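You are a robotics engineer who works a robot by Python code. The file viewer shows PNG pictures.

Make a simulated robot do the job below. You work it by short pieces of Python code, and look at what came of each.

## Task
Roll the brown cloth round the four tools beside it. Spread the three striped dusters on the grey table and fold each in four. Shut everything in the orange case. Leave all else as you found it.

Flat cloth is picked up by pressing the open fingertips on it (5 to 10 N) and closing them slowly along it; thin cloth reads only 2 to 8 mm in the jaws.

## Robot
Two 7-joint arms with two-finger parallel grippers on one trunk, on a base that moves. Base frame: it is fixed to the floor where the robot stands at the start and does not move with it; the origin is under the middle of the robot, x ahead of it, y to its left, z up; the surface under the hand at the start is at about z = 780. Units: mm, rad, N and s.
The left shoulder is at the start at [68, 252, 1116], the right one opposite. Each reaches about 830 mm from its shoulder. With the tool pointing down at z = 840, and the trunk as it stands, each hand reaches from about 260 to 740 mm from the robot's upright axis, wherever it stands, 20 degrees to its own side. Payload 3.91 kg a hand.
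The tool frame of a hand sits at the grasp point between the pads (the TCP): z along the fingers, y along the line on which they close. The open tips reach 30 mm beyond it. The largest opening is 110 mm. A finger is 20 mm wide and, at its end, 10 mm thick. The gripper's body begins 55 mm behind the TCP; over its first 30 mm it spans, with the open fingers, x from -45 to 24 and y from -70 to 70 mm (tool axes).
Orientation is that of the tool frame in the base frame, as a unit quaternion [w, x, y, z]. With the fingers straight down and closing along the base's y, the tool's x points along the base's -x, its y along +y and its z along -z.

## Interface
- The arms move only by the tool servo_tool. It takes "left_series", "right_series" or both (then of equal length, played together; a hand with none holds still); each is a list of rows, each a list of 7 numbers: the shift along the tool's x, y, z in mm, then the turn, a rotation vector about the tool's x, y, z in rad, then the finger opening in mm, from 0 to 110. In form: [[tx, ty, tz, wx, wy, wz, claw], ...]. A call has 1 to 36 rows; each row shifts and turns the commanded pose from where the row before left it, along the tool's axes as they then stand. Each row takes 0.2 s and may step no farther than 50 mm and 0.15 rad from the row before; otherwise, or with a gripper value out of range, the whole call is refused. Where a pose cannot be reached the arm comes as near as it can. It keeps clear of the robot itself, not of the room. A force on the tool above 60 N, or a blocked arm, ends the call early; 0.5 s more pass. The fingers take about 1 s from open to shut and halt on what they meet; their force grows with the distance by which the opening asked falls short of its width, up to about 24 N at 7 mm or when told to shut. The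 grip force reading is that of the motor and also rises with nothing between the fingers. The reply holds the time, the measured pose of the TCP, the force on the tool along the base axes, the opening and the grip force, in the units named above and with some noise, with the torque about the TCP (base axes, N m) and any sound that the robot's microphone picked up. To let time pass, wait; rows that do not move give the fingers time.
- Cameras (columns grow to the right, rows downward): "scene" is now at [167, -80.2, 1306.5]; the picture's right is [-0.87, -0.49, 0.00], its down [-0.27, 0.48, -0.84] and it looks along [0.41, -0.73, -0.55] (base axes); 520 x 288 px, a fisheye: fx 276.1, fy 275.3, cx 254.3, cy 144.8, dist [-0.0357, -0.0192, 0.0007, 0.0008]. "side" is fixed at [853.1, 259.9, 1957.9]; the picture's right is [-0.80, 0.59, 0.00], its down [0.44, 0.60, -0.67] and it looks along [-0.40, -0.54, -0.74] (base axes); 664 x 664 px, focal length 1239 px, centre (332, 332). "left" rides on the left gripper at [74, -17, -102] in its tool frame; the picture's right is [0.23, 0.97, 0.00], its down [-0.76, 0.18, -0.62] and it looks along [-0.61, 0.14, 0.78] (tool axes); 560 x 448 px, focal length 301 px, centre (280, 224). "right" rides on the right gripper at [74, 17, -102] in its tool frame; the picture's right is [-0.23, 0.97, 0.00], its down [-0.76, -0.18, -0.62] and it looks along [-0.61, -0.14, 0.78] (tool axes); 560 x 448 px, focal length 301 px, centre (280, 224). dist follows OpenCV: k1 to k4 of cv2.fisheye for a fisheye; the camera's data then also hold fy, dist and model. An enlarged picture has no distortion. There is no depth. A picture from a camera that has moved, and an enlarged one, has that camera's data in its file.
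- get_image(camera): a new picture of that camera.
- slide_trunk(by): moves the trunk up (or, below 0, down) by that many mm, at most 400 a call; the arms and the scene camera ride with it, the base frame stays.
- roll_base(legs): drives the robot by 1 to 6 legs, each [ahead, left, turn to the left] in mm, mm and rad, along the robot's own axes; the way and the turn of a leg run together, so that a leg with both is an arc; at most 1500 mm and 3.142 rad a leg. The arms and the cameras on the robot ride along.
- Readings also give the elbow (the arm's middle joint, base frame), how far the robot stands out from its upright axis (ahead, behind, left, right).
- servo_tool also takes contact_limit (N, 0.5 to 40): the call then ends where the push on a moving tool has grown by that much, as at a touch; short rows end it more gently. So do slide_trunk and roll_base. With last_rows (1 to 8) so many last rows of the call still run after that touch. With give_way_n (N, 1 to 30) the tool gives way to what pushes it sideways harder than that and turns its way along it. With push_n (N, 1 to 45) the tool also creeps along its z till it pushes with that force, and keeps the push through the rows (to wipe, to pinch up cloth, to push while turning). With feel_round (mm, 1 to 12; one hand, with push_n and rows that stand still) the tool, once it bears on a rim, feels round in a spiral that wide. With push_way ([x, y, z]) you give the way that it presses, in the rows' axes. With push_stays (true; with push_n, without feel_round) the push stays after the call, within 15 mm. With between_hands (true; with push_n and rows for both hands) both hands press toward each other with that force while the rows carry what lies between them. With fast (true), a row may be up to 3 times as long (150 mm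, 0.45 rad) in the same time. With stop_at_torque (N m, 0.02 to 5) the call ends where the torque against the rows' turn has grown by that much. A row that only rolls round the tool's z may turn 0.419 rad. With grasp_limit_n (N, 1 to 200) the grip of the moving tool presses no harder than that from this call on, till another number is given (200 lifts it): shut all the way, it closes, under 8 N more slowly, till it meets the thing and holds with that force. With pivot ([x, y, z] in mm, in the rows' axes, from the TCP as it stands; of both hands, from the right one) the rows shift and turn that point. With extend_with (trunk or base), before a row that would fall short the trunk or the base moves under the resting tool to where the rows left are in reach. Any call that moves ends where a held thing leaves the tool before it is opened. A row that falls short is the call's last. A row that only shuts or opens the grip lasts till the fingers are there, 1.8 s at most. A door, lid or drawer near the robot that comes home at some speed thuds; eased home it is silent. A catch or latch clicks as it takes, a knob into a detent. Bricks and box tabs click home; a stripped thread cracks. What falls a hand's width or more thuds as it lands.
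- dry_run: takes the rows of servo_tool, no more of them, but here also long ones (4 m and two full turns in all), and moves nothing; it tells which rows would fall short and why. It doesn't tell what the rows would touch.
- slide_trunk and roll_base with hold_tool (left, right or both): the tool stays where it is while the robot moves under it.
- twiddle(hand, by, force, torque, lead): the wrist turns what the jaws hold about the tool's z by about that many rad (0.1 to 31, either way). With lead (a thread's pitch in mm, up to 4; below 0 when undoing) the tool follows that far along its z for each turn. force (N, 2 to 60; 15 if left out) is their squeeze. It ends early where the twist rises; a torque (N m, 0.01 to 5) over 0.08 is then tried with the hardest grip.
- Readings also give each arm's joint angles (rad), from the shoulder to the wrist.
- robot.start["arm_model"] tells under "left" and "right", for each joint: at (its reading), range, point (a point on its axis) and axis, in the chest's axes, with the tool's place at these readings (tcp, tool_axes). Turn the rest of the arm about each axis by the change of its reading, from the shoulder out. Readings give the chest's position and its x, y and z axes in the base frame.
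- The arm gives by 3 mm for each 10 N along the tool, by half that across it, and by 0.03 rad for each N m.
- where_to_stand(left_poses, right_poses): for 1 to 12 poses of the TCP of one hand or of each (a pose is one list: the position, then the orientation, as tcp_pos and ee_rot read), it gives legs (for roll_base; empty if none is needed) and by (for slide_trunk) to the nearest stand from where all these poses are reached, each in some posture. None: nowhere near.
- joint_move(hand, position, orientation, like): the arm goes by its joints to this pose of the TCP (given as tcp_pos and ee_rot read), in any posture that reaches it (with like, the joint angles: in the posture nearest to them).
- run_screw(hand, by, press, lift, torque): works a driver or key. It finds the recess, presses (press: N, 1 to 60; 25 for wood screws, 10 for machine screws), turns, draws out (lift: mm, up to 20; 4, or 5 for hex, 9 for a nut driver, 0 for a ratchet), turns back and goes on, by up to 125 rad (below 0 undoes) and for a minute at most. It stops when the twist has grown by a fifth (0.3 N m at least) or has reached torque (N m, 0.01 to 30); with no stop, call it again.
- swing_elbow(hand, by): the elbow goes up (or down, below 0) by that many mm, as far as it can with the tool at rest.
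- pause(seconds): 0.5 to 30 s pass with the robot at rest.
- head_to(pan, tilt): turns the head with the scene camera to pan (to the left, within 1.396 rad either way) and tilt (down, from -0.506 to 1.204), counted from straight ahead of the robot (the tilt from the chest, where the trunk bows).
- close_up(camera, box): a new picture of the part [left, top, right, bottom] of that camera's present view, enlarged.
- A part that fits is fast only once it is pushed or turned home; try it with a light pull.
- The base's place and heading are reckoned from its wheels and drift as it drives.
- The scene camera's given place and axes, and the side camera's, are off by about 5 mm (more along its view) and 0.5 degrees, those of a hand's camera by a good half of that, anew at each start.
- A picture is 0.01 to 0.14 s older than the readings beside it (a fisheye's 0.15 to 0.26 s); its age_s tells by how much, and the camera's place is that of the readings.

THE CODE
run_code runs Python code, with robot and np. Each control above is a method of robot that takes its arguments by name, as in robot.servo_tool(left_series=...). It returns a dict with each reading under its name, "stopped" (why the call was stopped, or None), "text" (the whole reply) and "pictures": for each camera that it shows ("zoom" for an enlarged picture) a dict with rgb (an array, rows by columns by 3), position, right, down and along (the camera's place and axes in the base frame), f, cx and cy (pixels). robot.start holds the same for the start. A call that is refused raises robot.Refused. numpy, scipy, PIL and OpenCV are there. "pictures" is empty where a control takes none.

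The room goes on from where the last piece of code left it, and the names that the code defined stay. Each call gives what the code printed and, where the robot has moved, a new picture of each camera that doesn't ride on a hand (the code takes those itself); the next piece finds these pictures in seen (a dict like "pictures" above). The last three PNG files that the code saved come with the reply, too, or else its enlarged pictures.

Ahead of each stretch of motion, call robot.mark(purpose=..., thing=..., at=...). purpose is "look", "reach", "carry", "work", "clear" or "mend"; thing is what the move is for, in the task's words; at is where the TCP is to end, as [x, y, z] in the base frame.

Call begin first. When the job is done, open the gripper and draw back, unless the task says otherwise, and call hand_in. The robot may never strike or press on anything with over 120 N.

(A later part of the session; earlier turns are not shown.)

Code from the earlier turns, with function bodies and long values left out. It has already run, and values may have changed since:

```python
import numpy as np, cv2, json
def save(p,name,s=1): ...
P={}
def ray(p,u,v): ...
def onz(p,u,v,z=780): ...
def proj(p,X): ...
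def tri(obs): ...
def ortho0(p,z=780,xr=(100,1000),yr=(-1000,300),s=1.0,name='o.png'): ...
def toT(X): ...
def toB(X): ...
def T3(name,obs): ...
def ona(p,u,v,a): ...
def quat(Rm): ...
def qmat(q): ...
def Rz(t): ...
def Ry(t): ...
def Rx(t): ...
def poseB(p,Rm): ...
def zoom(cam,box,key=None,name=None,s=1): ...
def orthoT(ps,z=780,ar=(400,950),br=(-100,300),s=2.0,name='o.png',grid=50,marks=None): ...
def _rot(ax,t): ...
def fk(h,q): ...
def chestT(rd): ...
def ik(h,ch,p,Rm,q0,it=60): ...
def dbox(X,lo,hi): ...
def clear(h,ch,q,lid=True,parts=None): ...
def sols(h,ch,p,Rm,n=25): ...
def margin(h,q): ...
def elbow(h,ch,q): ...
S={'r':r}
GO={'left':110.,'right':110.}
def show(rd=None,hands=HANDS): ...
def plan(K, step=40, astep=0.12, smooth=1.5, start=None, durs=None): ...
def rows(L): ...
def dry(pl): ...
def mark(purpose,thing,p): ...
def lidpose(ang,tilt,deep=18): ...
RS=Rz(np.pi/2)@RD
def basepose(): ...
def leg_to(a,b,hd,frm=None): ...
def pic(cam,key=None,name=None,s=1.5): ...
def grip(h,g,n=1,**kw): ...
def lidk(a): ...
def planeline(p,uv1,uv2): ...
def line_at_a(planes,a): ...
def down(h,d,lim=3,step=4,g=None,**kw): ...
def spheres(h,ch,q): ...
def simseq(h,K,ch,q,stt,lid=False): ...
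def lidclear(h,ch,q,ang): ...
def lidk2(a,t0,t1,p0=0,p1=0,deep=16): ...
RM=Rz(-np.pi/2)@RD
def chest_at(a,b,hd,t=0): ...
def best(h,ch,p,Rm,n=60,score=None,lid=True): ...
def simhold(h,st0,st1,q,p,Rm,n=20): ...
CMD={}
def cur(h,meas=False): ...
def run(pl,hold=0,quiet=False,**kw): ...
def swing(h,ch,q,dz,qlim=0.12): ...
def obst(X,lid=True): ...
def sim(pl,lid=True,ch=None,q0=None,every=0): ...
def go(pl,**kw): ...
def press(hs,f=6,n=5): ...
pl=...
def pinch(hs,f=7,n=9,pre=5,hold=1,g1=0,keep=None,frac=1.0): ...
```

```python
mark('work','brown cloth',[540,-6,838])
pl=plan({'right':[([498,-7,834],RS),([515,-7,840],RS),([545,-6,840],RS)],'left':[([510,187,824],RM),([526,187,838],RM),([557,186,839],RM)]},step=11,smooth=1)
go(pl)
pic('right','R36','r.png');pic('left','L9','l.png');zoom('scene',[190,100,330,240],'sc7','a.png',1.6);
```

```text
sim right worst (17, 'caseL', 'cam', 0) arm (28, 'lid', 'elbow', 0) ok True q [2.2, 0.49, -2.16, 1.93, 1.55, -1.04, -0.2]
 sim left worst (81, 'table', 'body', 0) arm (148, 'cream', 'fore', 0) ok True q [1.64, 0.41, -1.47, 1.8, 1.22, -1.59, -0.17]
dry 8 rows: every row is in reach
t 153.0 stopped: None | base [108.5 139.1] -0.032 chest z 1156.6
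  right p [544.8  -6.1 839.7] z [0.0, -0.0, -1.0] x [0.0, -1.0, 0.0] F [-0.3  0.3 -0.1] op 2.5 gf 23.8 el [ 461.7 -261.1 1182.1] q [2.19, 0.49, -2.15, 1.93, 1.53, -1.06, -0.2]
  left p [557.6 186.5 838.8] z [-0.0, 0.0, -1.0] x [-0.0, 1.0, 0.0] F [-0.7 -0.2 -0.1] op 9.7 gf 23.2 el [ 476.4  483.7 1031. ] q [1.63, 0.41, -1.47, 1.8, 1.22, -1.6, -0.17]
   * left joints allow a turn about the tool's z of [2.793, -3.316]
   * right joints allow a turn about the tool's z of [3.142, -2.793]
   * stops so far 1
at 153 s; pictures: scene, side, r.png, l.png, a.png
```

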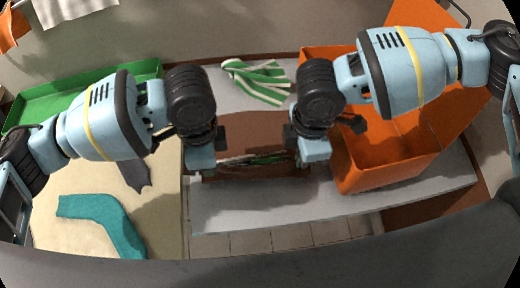

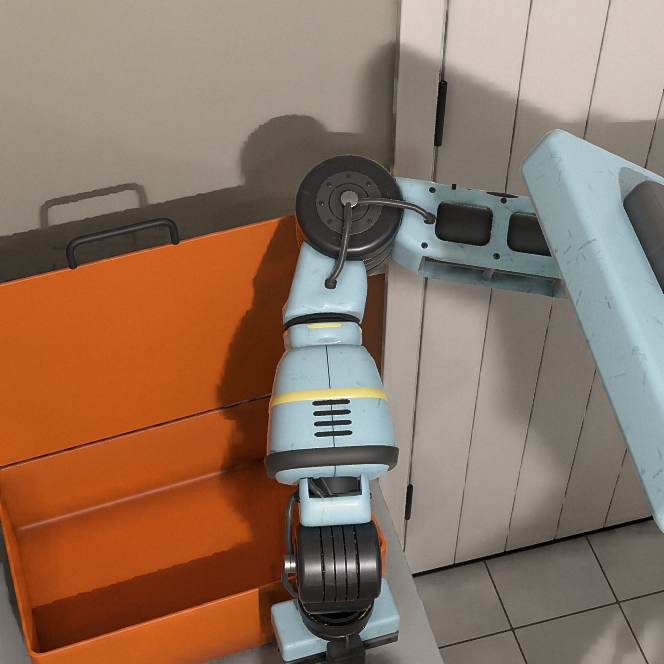

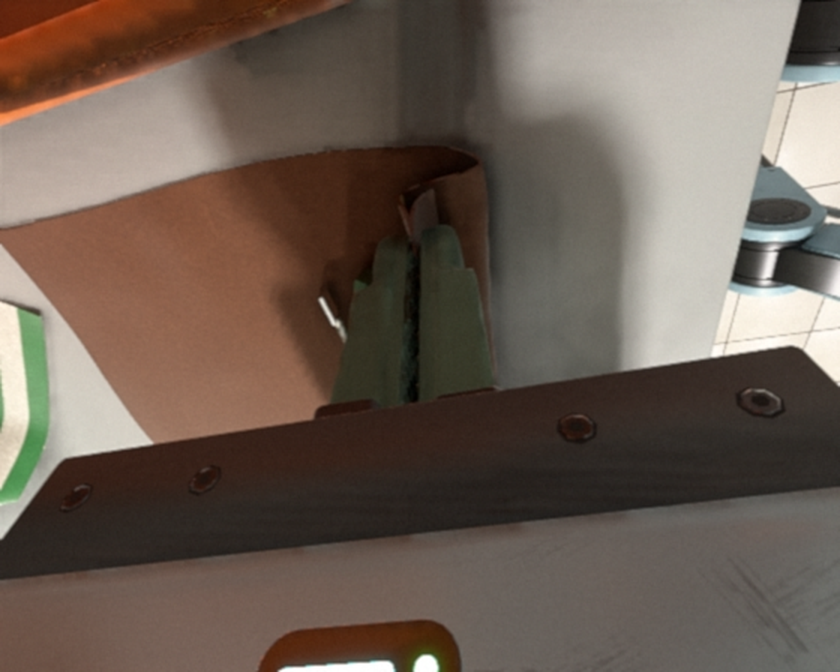

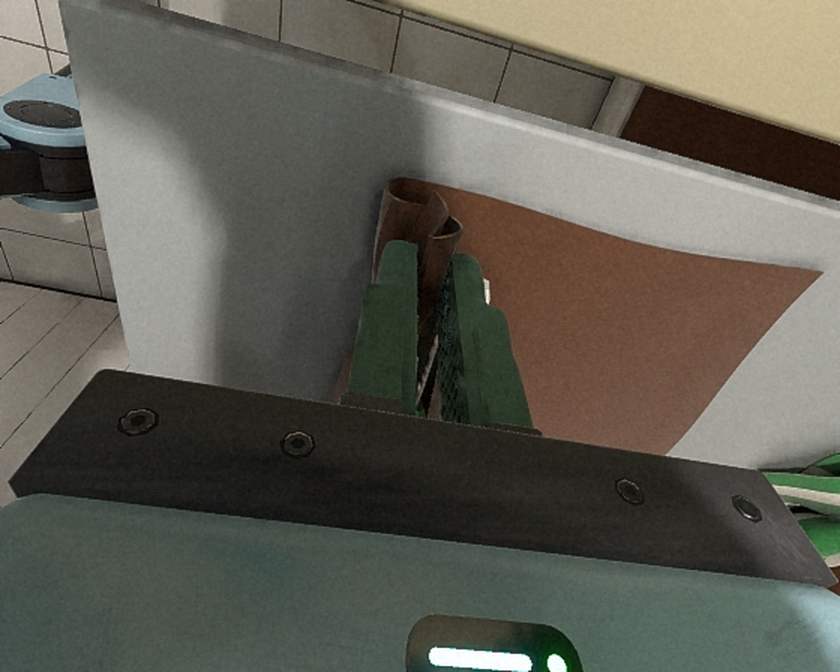

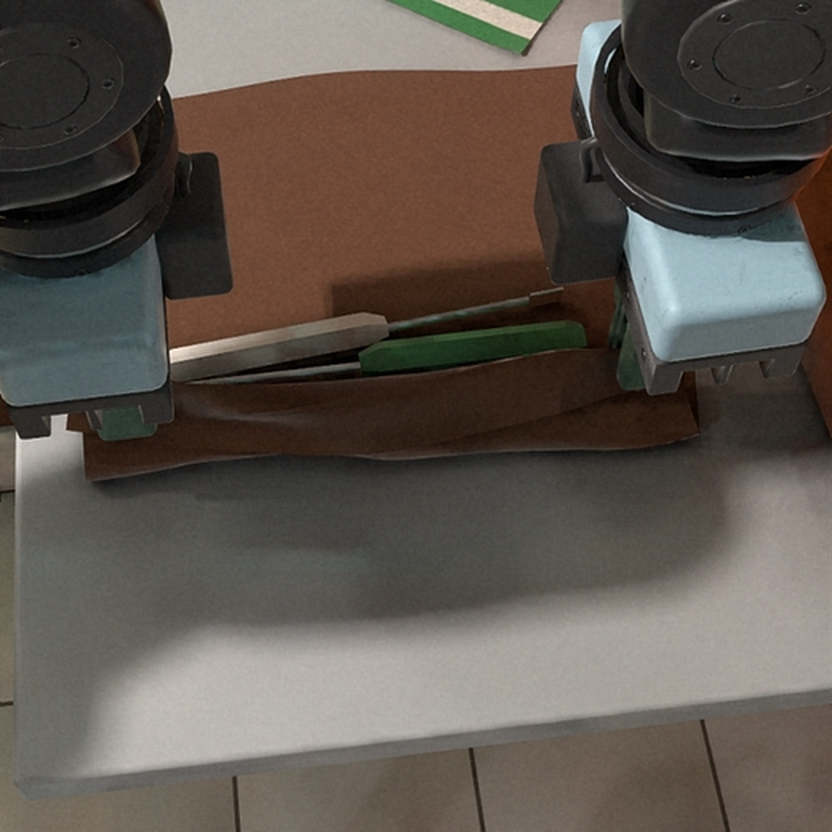

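```python
orthoT(P['sc7'],z=795,ar=(480,660),br=(-80,240),s=3,name='c.png',grid=20);
pl=plan({'right':[([553,-7,836],RS,0),([558,-7,834],RS,16),([592,-7,833],RS,20)],'left':[([564,186,835],RM,0),([569,186,833],RM,22),([601,186,832],RM,24)]},step=7,smooth=1,durs=[0,3,0])
go(pl)
pic('right','R37','r.png');pic('left','L10','l.png');zoom('scene',[190,100,330,240],'sc8','a.png',1.6);
```

```text
sim right worst (22, 'caseL', 'cam', 9) arm (31, 'lid', 'elbow', 2) ok True q [2.15, 0.45, -2.12, 1.74, 1.61, -1.06, -0.36]
 sim left worst (106, 'table', 'body', 8) arm (172, 'cream', 'fore', 3) ok True q [1.65, 0.37, -1.46, 1.62, 1.23, -1.56, -0.31]
dry 11 rows: every row is in reach
t 155.7 stopped: None | base [108.4 139. ] -0.032 chest z 1155.2
  right p [592.4  -6.7 833. ] z [-0.0, -0.0, -1.0] x [-0.01, -1.0, 0.0] F [-0.1  0.2  0. ] op 19.1 gf 0.0 el [ 469.4 -247.6 1172. ] q [2.15, 0.45, -2.13, 1.73, 1.62, -1.06, -0.36]
  left p [600.7 186.  831.7] z [0.0, -0.0, -1.0] x [0.0, 1.0, -0.0] F [-0.7 -0.2 -0.2] op 22.3 gf 0.1 el [ 481.3  470.6 1033. ] q [1.65, 0.37, -1.45, 1.62, 1.22, -1.57, -0.31]
   * left joints allow a turn about the tool's z of [2.618, -3.491]
   * right joints allow a turn about the tool's z of [3.491, -2.618]
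   * stops so far 1
at 156 s; pictures: scene, side, r.png, l.png, a.png
```

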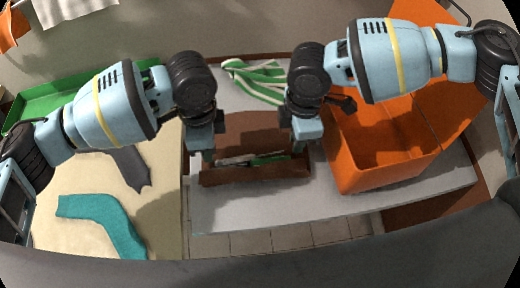

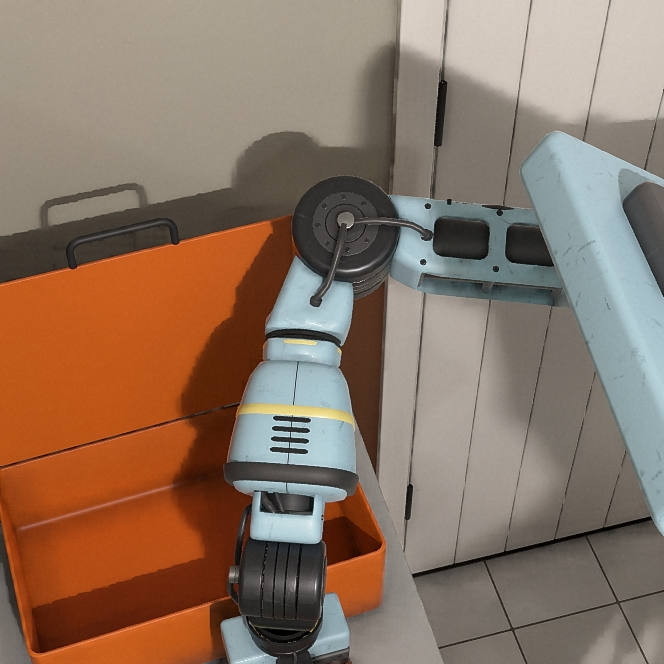

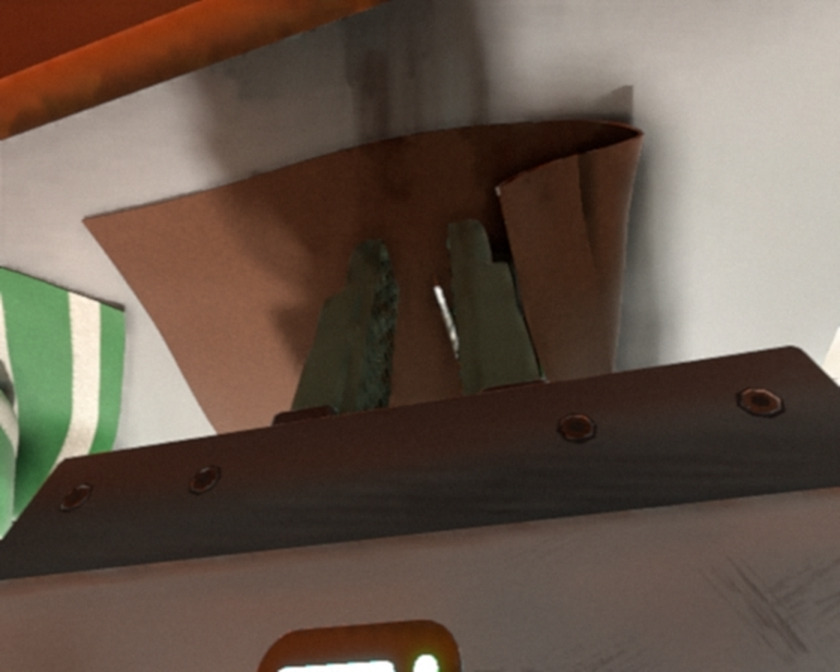

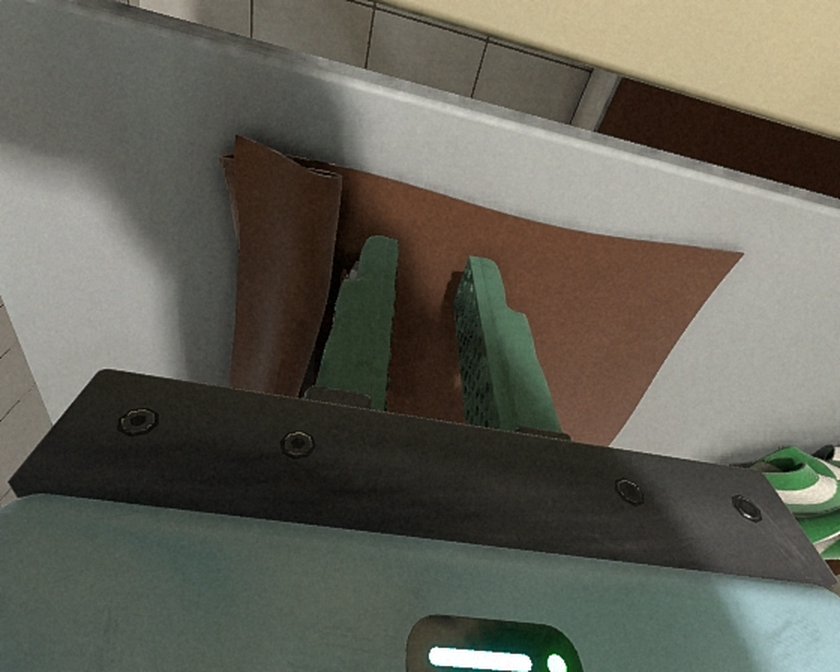

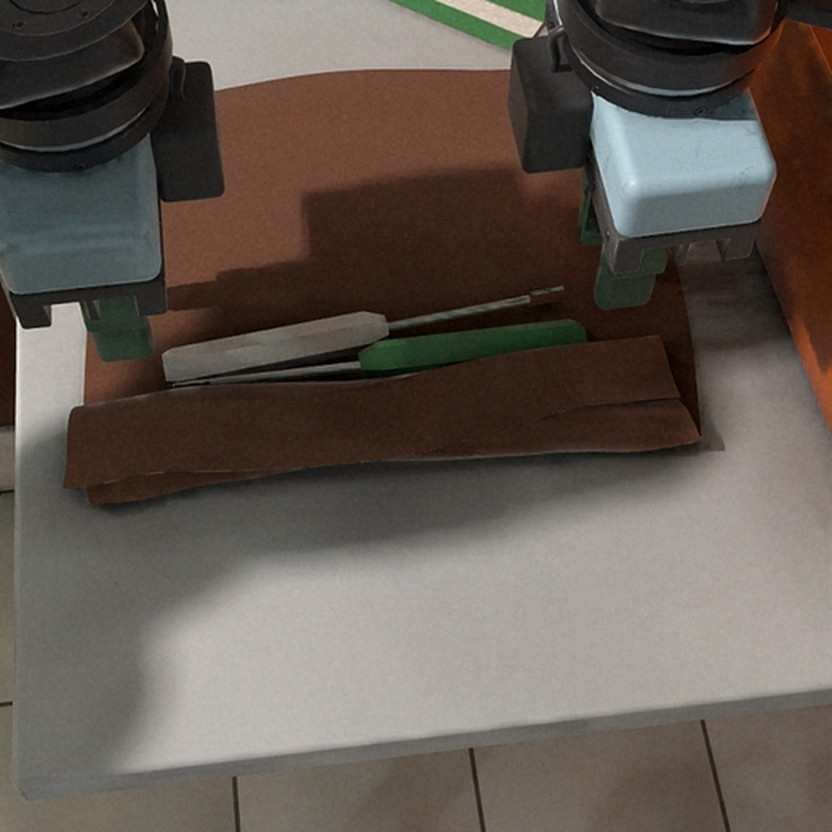

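```python
mark('reach','brown cloth',[690,-10,812])
pl=plan({'right':[([630,-8,845],RS,40),([685,-12,842],RS,52)],'left':[([640,184,845],RM,40),([698,180,842],RM,52)]},step=25,smooth=1)
go(pl,hold=1)
pic('right','R38');pic('left','L11');zoom('scene',[190,80,330,220],'sc9')
orthoT(P['R38'],z=783,ar=(560,780),br=(-100,100),s=4,name='c.png',grid=20);
orthoT(P['L11'],z=783,ar=(560,780),br=(60,260),s=4,name='d.png',grid=20);
orthoT(P['sc9'],z=792,ar=(480,760),br=(-80,240),s=3,name='e.png',grid=20);
```

```text
sim right worst (22, 'caseL', 'cam', 0) arm (37, 'lid', 'elbow', 0) ok True q [2.09, 0.34, -2.05, 1.31, 1.76, -1.14, -0.69]
 sim left worst (106, 'table', 'body', 0) arm (168, 'wallB', 'wrist', 5) ok True q [1.73, 0.2, -1.42, 1.14, 1.27, -1.53, -0.61]
dry 5 rows: every row is in reach
t 157.3 stopped: None | base [108.4 139. ] -0.03 chest z 1156.8
  right p [685.3 -12.2 841.6] z [-0.0, 0.0, -1.0] x [0.0, -1.0, -0.0] F [-0.2  0.2 -0.2] op 52.0 gf 0.0 el [ 482.6 -211.4 1152.9] q [2.08, 0.34, -2.05, 1.3, 1.76, -1.14, -0.7]
  left p [698.2 180.5 841.7] z [-0.0, 0.0, -1.0] x [-0.0, 1.0, 0.0] F [-0.6 -0.2 -0.3] op 52.4 gf 0.2 el [ 498.5  413.9 1055. ] q [1.72, 0.2, -1.43, 1.14, 1.27, -1.52, -0.61]
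   * left joints allow a turn about the tool's z of [2.269, -4.189]
   * right joints allow a turn about the tool's z of [3.84, -2.269]
   * stops so far 1
at 157 s; pictures: scene, side, c.png, d.png, e.png
```

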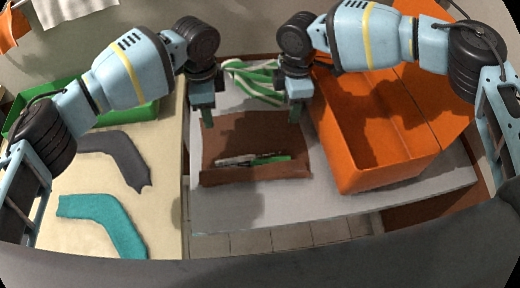

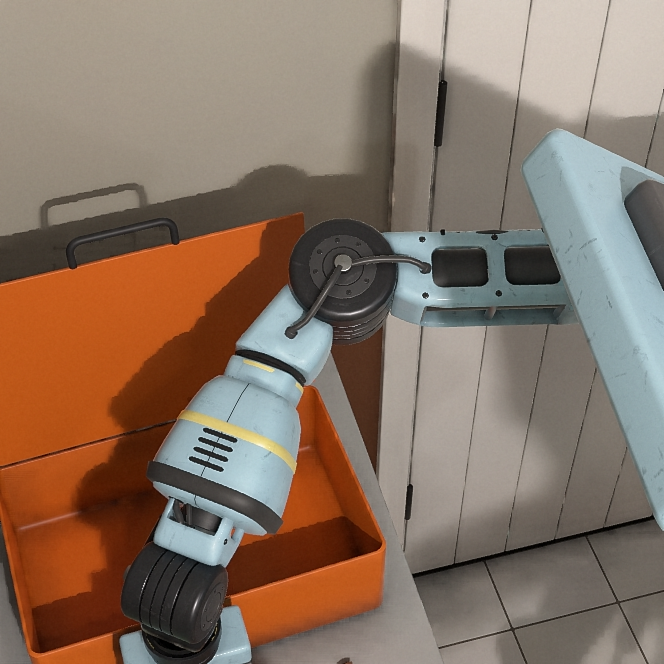

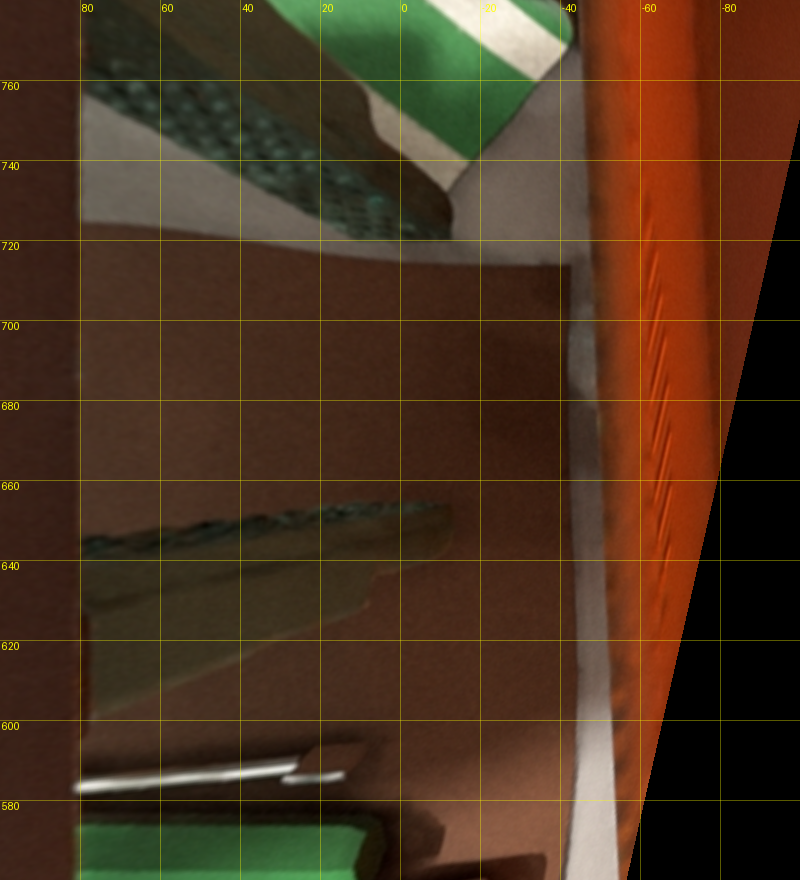

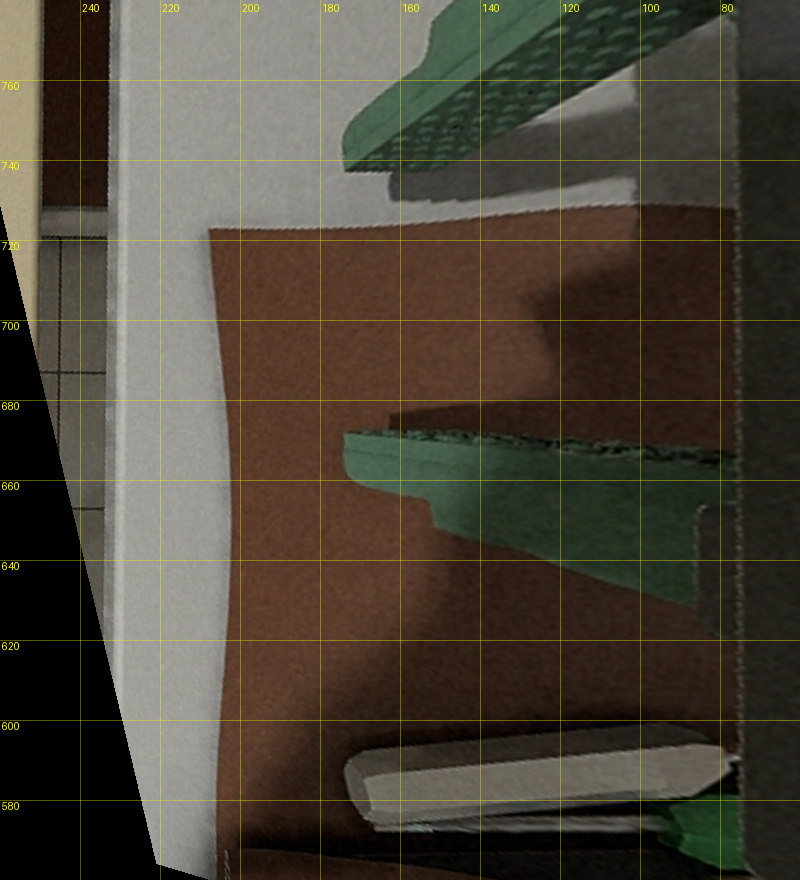

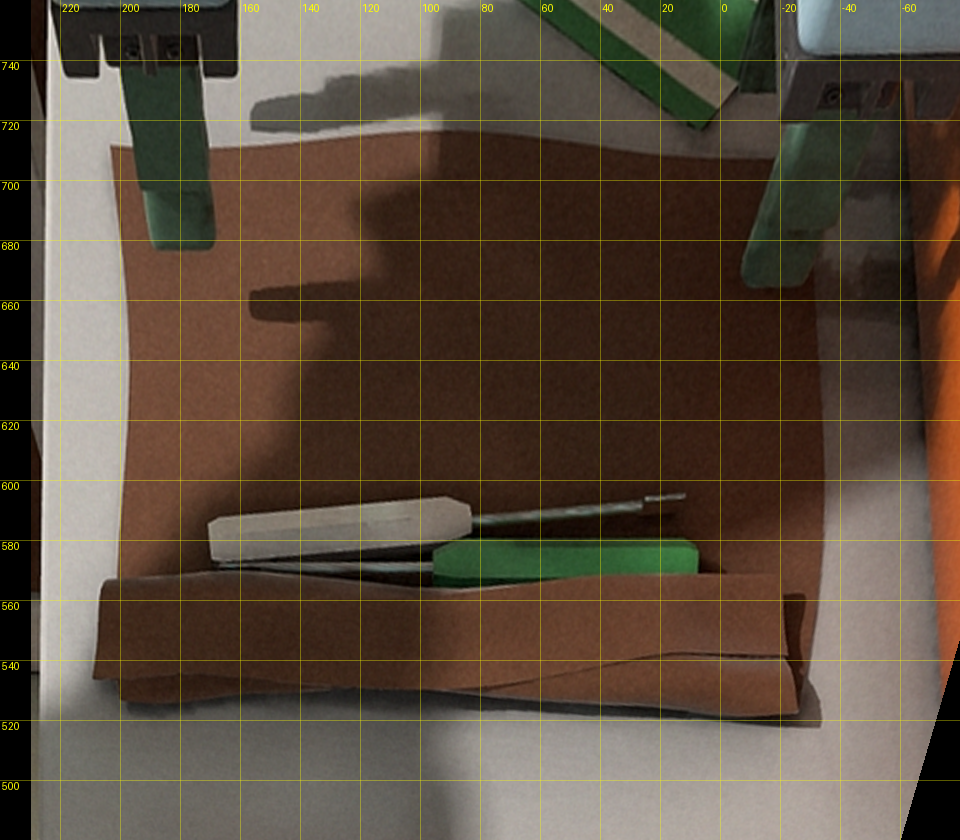

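```python
mark('work','four tools on the brown cloth',[554,22,815])
pl=plan({'right':[([600,10,862],RS,100),([553,22,850],RS,100),([553,22,815],RS,100)],'left':[([610,162,862],RM,100),([561,155,850],RM,100),([561,155,814],RM,100)]},step=[30,25,14],smooth=1)
go(pl)
pic('right','R39','r.png');pic('left','L12','l.png');
```

```text
sim right worst (10, 'caseL', 'cam', 9) arm (50, 'lid', 'elbow', 8) ok True q [2.13, 0.39, -2.15, 1.83, 1.53, -1.02, -0.18]
 sim left worst (88, 'table', 'body', 9) arm (155, 'cream', 'fore', 9) ok True q [1.61, 0.31, -1.5, 1.69, 1.17, -1.56, -0.18]
dry 9 rows: every row is in reach
t 159.6 stopped: None | base [108.4 139. ] -0.032 chest z 1157.4
  right p [553.1  22.4 814.2] z [-0.0, 0.01, -1.0] x [-0.01, -1.0, -0.01] F [-0.2  0.2 -0.2] op 99.8 gf 0.1 el [ 476.7 -229.8 1166. ] q [2.12, 0.39, -2.15, 1.83, 1.53, -1.02, -0.18]
  left p [560.9 154.7 813.1] z [0.0, -0.0, -1.0] x [-0.0, 1.0, -0.0] F [0.1 0.  0.1] op 99.4 gf 0.0 el [ 479.4  452.7 1020. ] q [1.61, 0.31, -1.5, 1.69, 1.17, -1.55, -0.17]
   * left joints allow a turn about the tool's z of [2.793, -3.491]
   * right joints allow a turn about the tool's z of [3.142, -2.793]
   * stops so far 1
at 160 s; pictures: scene, side, r.png, l.png
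```

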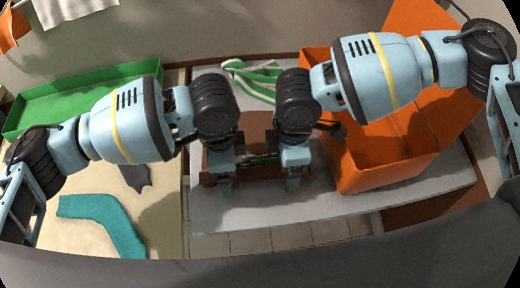

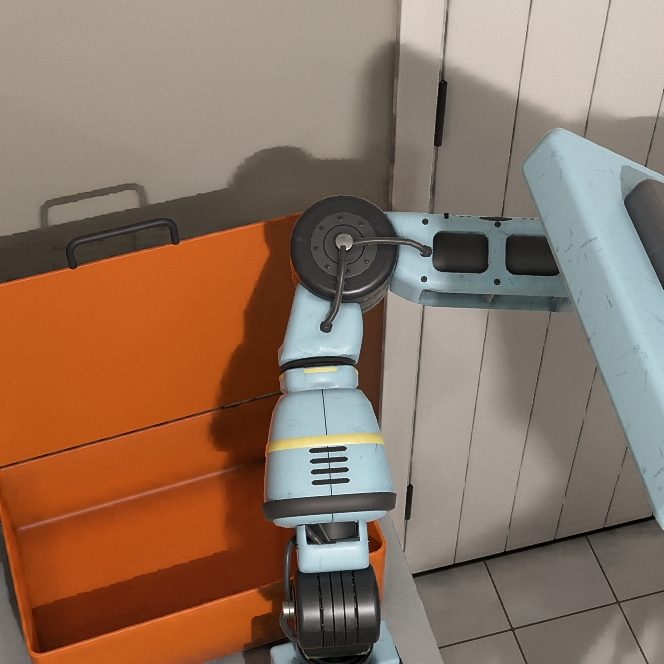

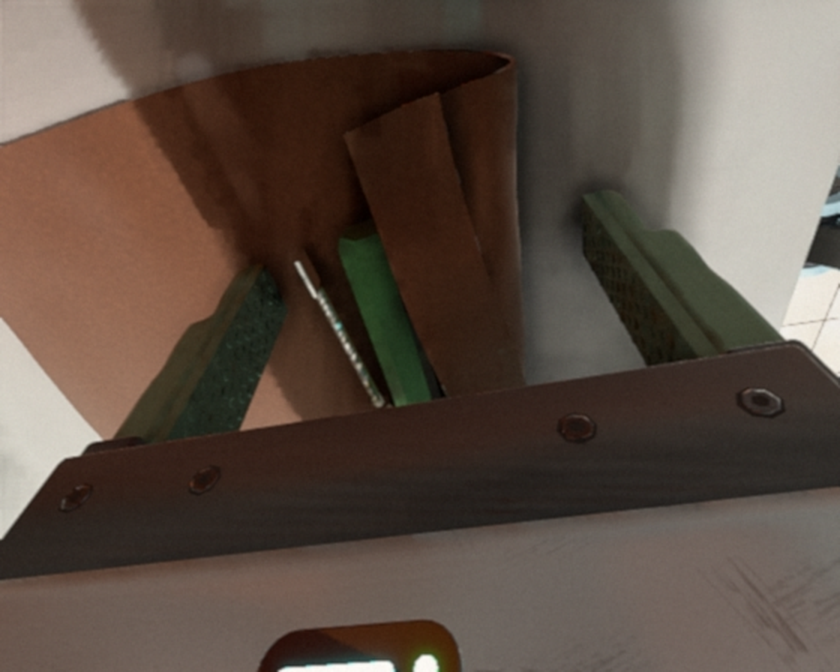

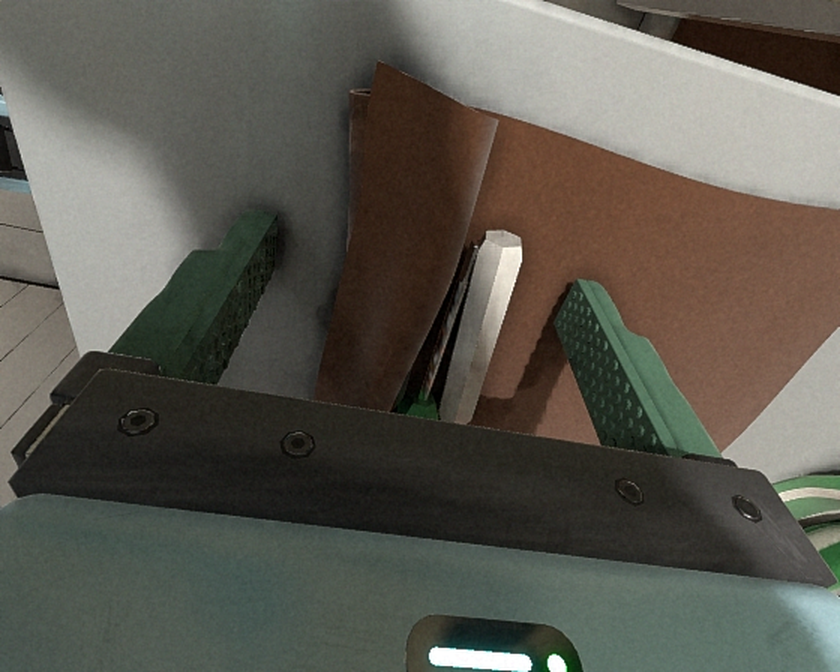

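```python
pl=plan({'right':[([555,22,814.5],RS,66),([557,22,814.5],RS,40)],'left':[([562,155,813.5],RM,66),([564,155,813.5],RM,40)]},step=14,smooth=0,durs=[2,5])
run(pl,hold=2,grasp_limit_n=12)
pic('right','R40','r.png');pic('left','L13','l.png');zoom('scene',[190,100,330,240],'sc10','a.png',1.6);
```

```text
t 162.9 stopped: None | base [108.4 139. ] -0.03 chest z 1157.4
  right p [556.6  21.8 815.1] z [-0.0, -0.0, -1.0] x [0.0, -1.0, 0.0] F [-0.3  0.1  0.1] op 40.9 gf 0.2 el [ 477.3 -228.4 1166. ] q [2.12, 0.39, -2.15, 1.81, 1.54, -1.03, -0.2]
  left p [563.9 155.3 814. ] z [0.0, -0.0, -1.0] x [0.01, 1.0, -0.0] F [-0.6 -0.  -0.3] op 41.4 gf 0.8 el [ 479.6  451.7 1021. ] q [1.61, 0.31, -1.5, 1.68, 1.18, -1.55, -0.19]
   * left_mean force [-0.48, 0.24, -0.3]
   * right_mean force [-0.18, 0.3, 0.04]
   * left joints allow a turn about the tool's z of [2.793, -3.491]
   * right joints allow a turn about the tool's z of [3.142, -2.793]
   * stops so far 1
at 163 s; pictures: scene, side, r.png, l.png, a.png
```

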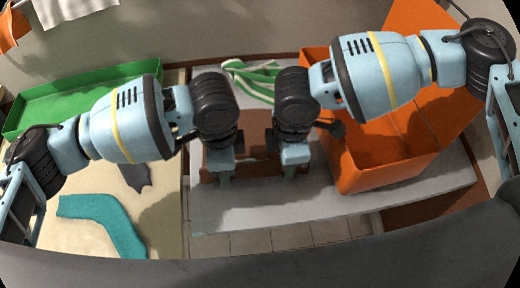

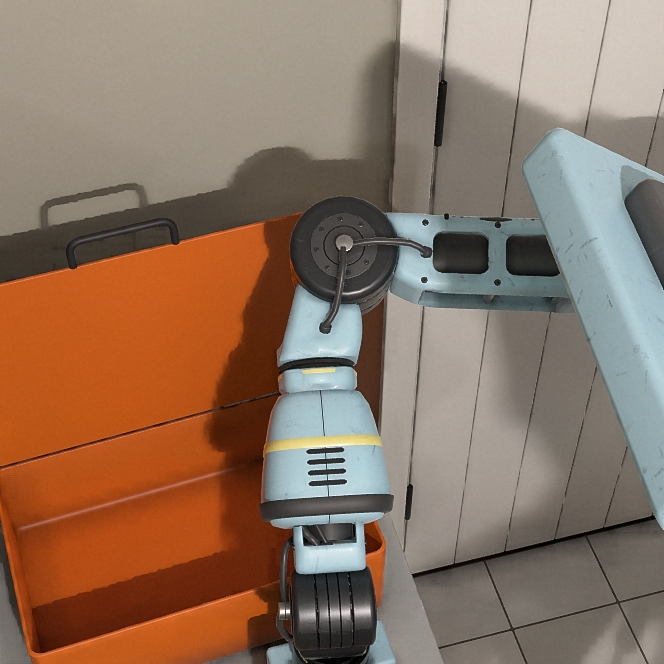

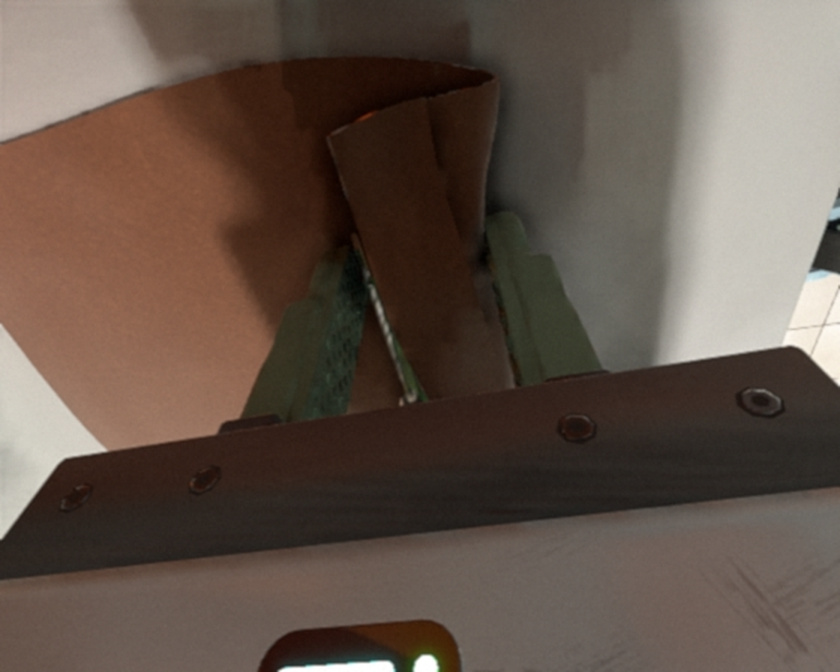

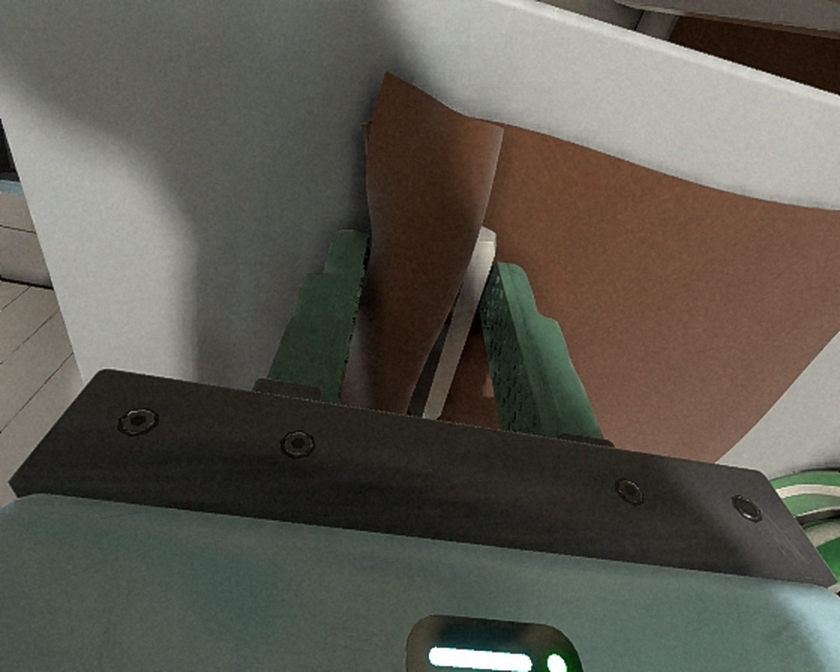

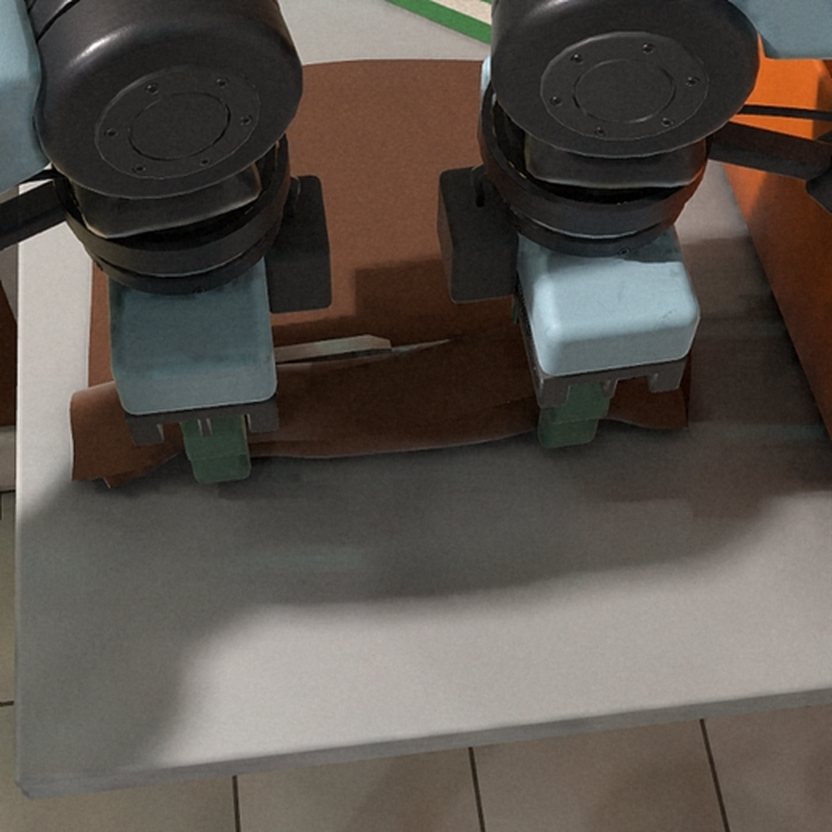

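```python
pl=plan({'right':[([557,22,814.5],RS,32)],'left':[([564,155,813.5],RM,32)]},step=14,smooth=0,durs=[3])
run(pl,hold=2)
pic('right','R41','r.png');pic('left','L14','l.png');zoom('scene',[190,100,330,240],'sc11','a.png',1.6);
```

```text
t 164.3 stopped: None | base [108.4 139. ] -0.03 chest z 1157.4
  right p [557.3  22.7 815. ] z [0.01, -0.01, -1.0] x [0.0, -1.0, 0.01] F [-0.4  0.   0.1] op 32.7 gf 0.1 el [ 476.7 -227.6 1166.1] q [2.12, 0.39, -2.15, 1.82, 1.53, -1.03, -0.19]
  left p [563.9 155.3 813.2] z [-0.0, -0.0, -1.0] x [-0.0, 1.0, -0.0] F [-0.2  0.   0.3] op 31.7 gf 0.4 el [ 479.8  451.8 1020.1] q [1.61, 0.31, -1.5, 1.67, 1.18, -1.56, -0.18]
   * left_mean force [-0.37, 0.06, 0.19]
   * right_mean force [-0.42, 0.24, 0.03]
   * left joints allow a turn about the tool's z of [2.793, -3.491]
   * right joints allow a turn about the tool's z of [3.142, -2.793]
   * stops so far 1
at 164 s; pictures: scene, side, r.png, l.png, a.png
```

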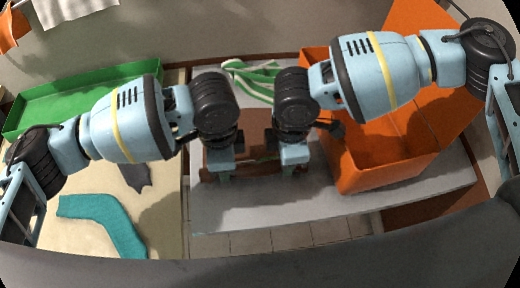

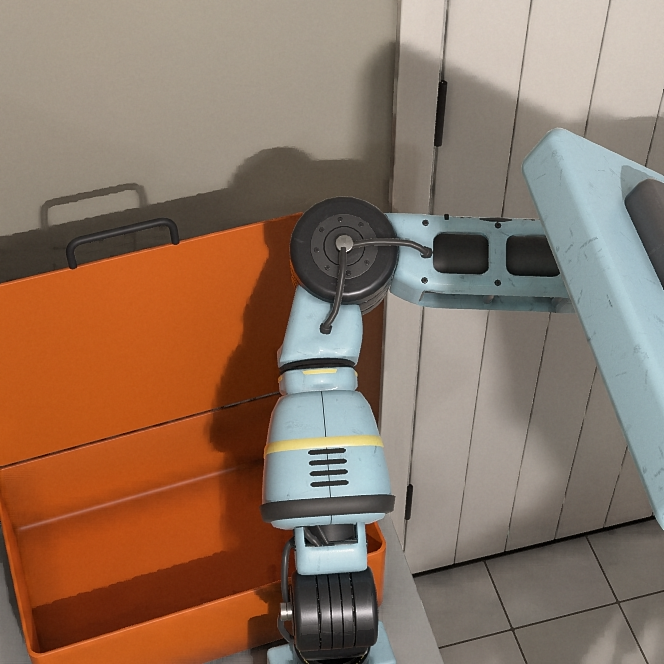

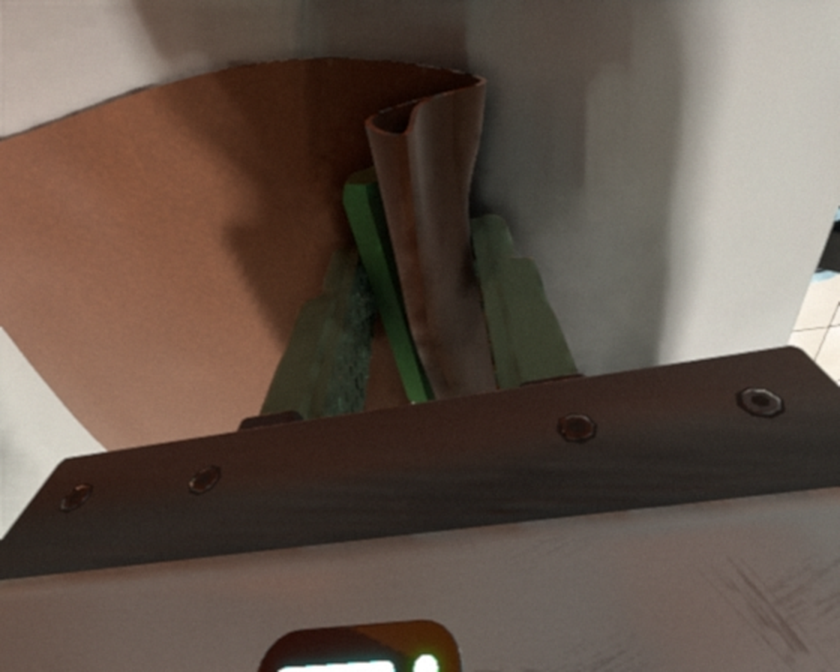

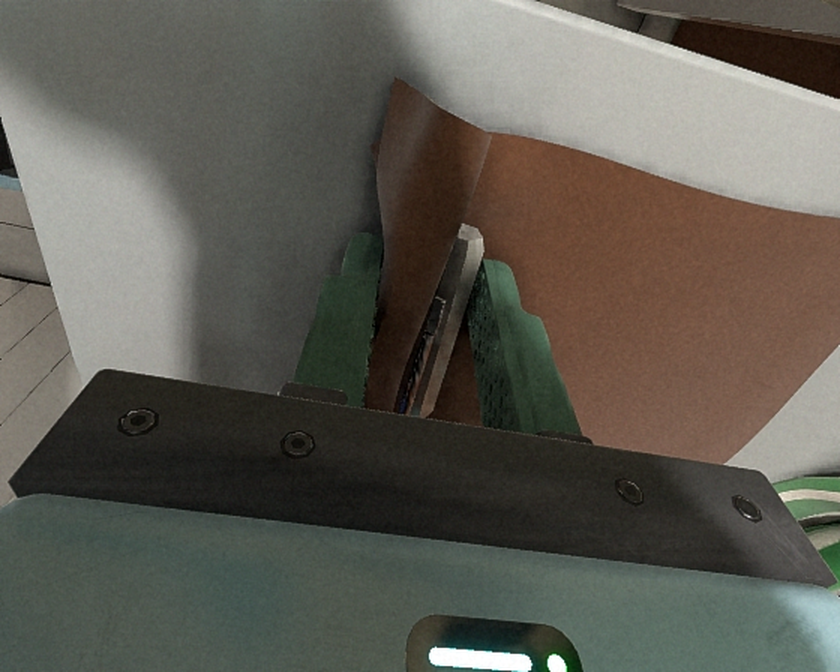

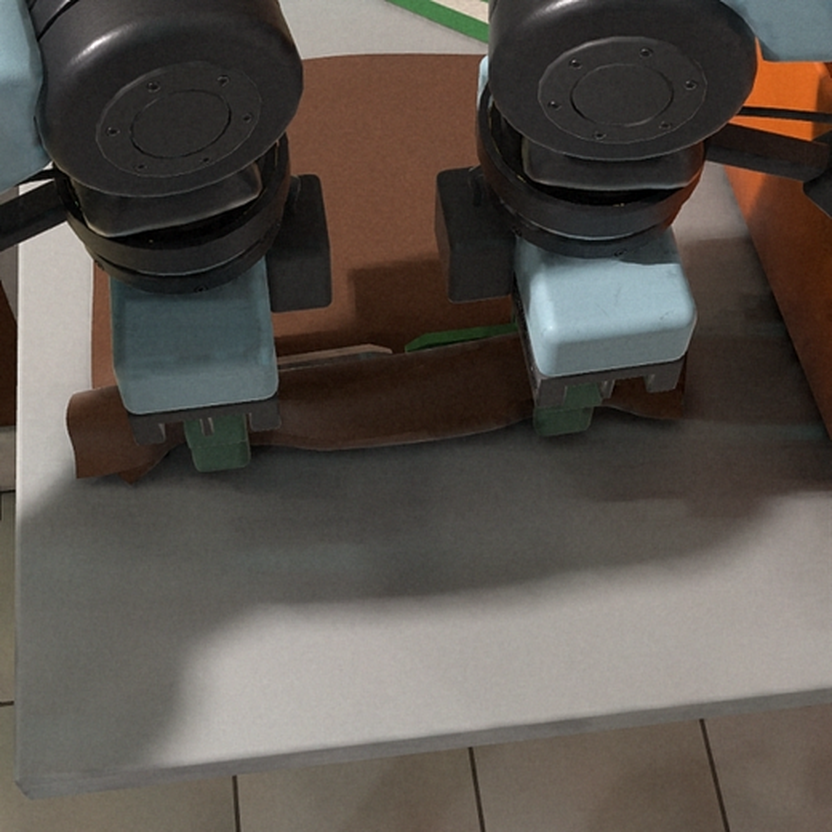

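```python
zoom('right',[200,20,360,180],None,'a.png',1.6);zoom('left',[220,30,380,200],None,'b.png',1.6);zoom('scene',[195,150,320,195],None,'c.png',2.2);
```

```text
at 164 s; pictures: a.png, b.png, c.png
```

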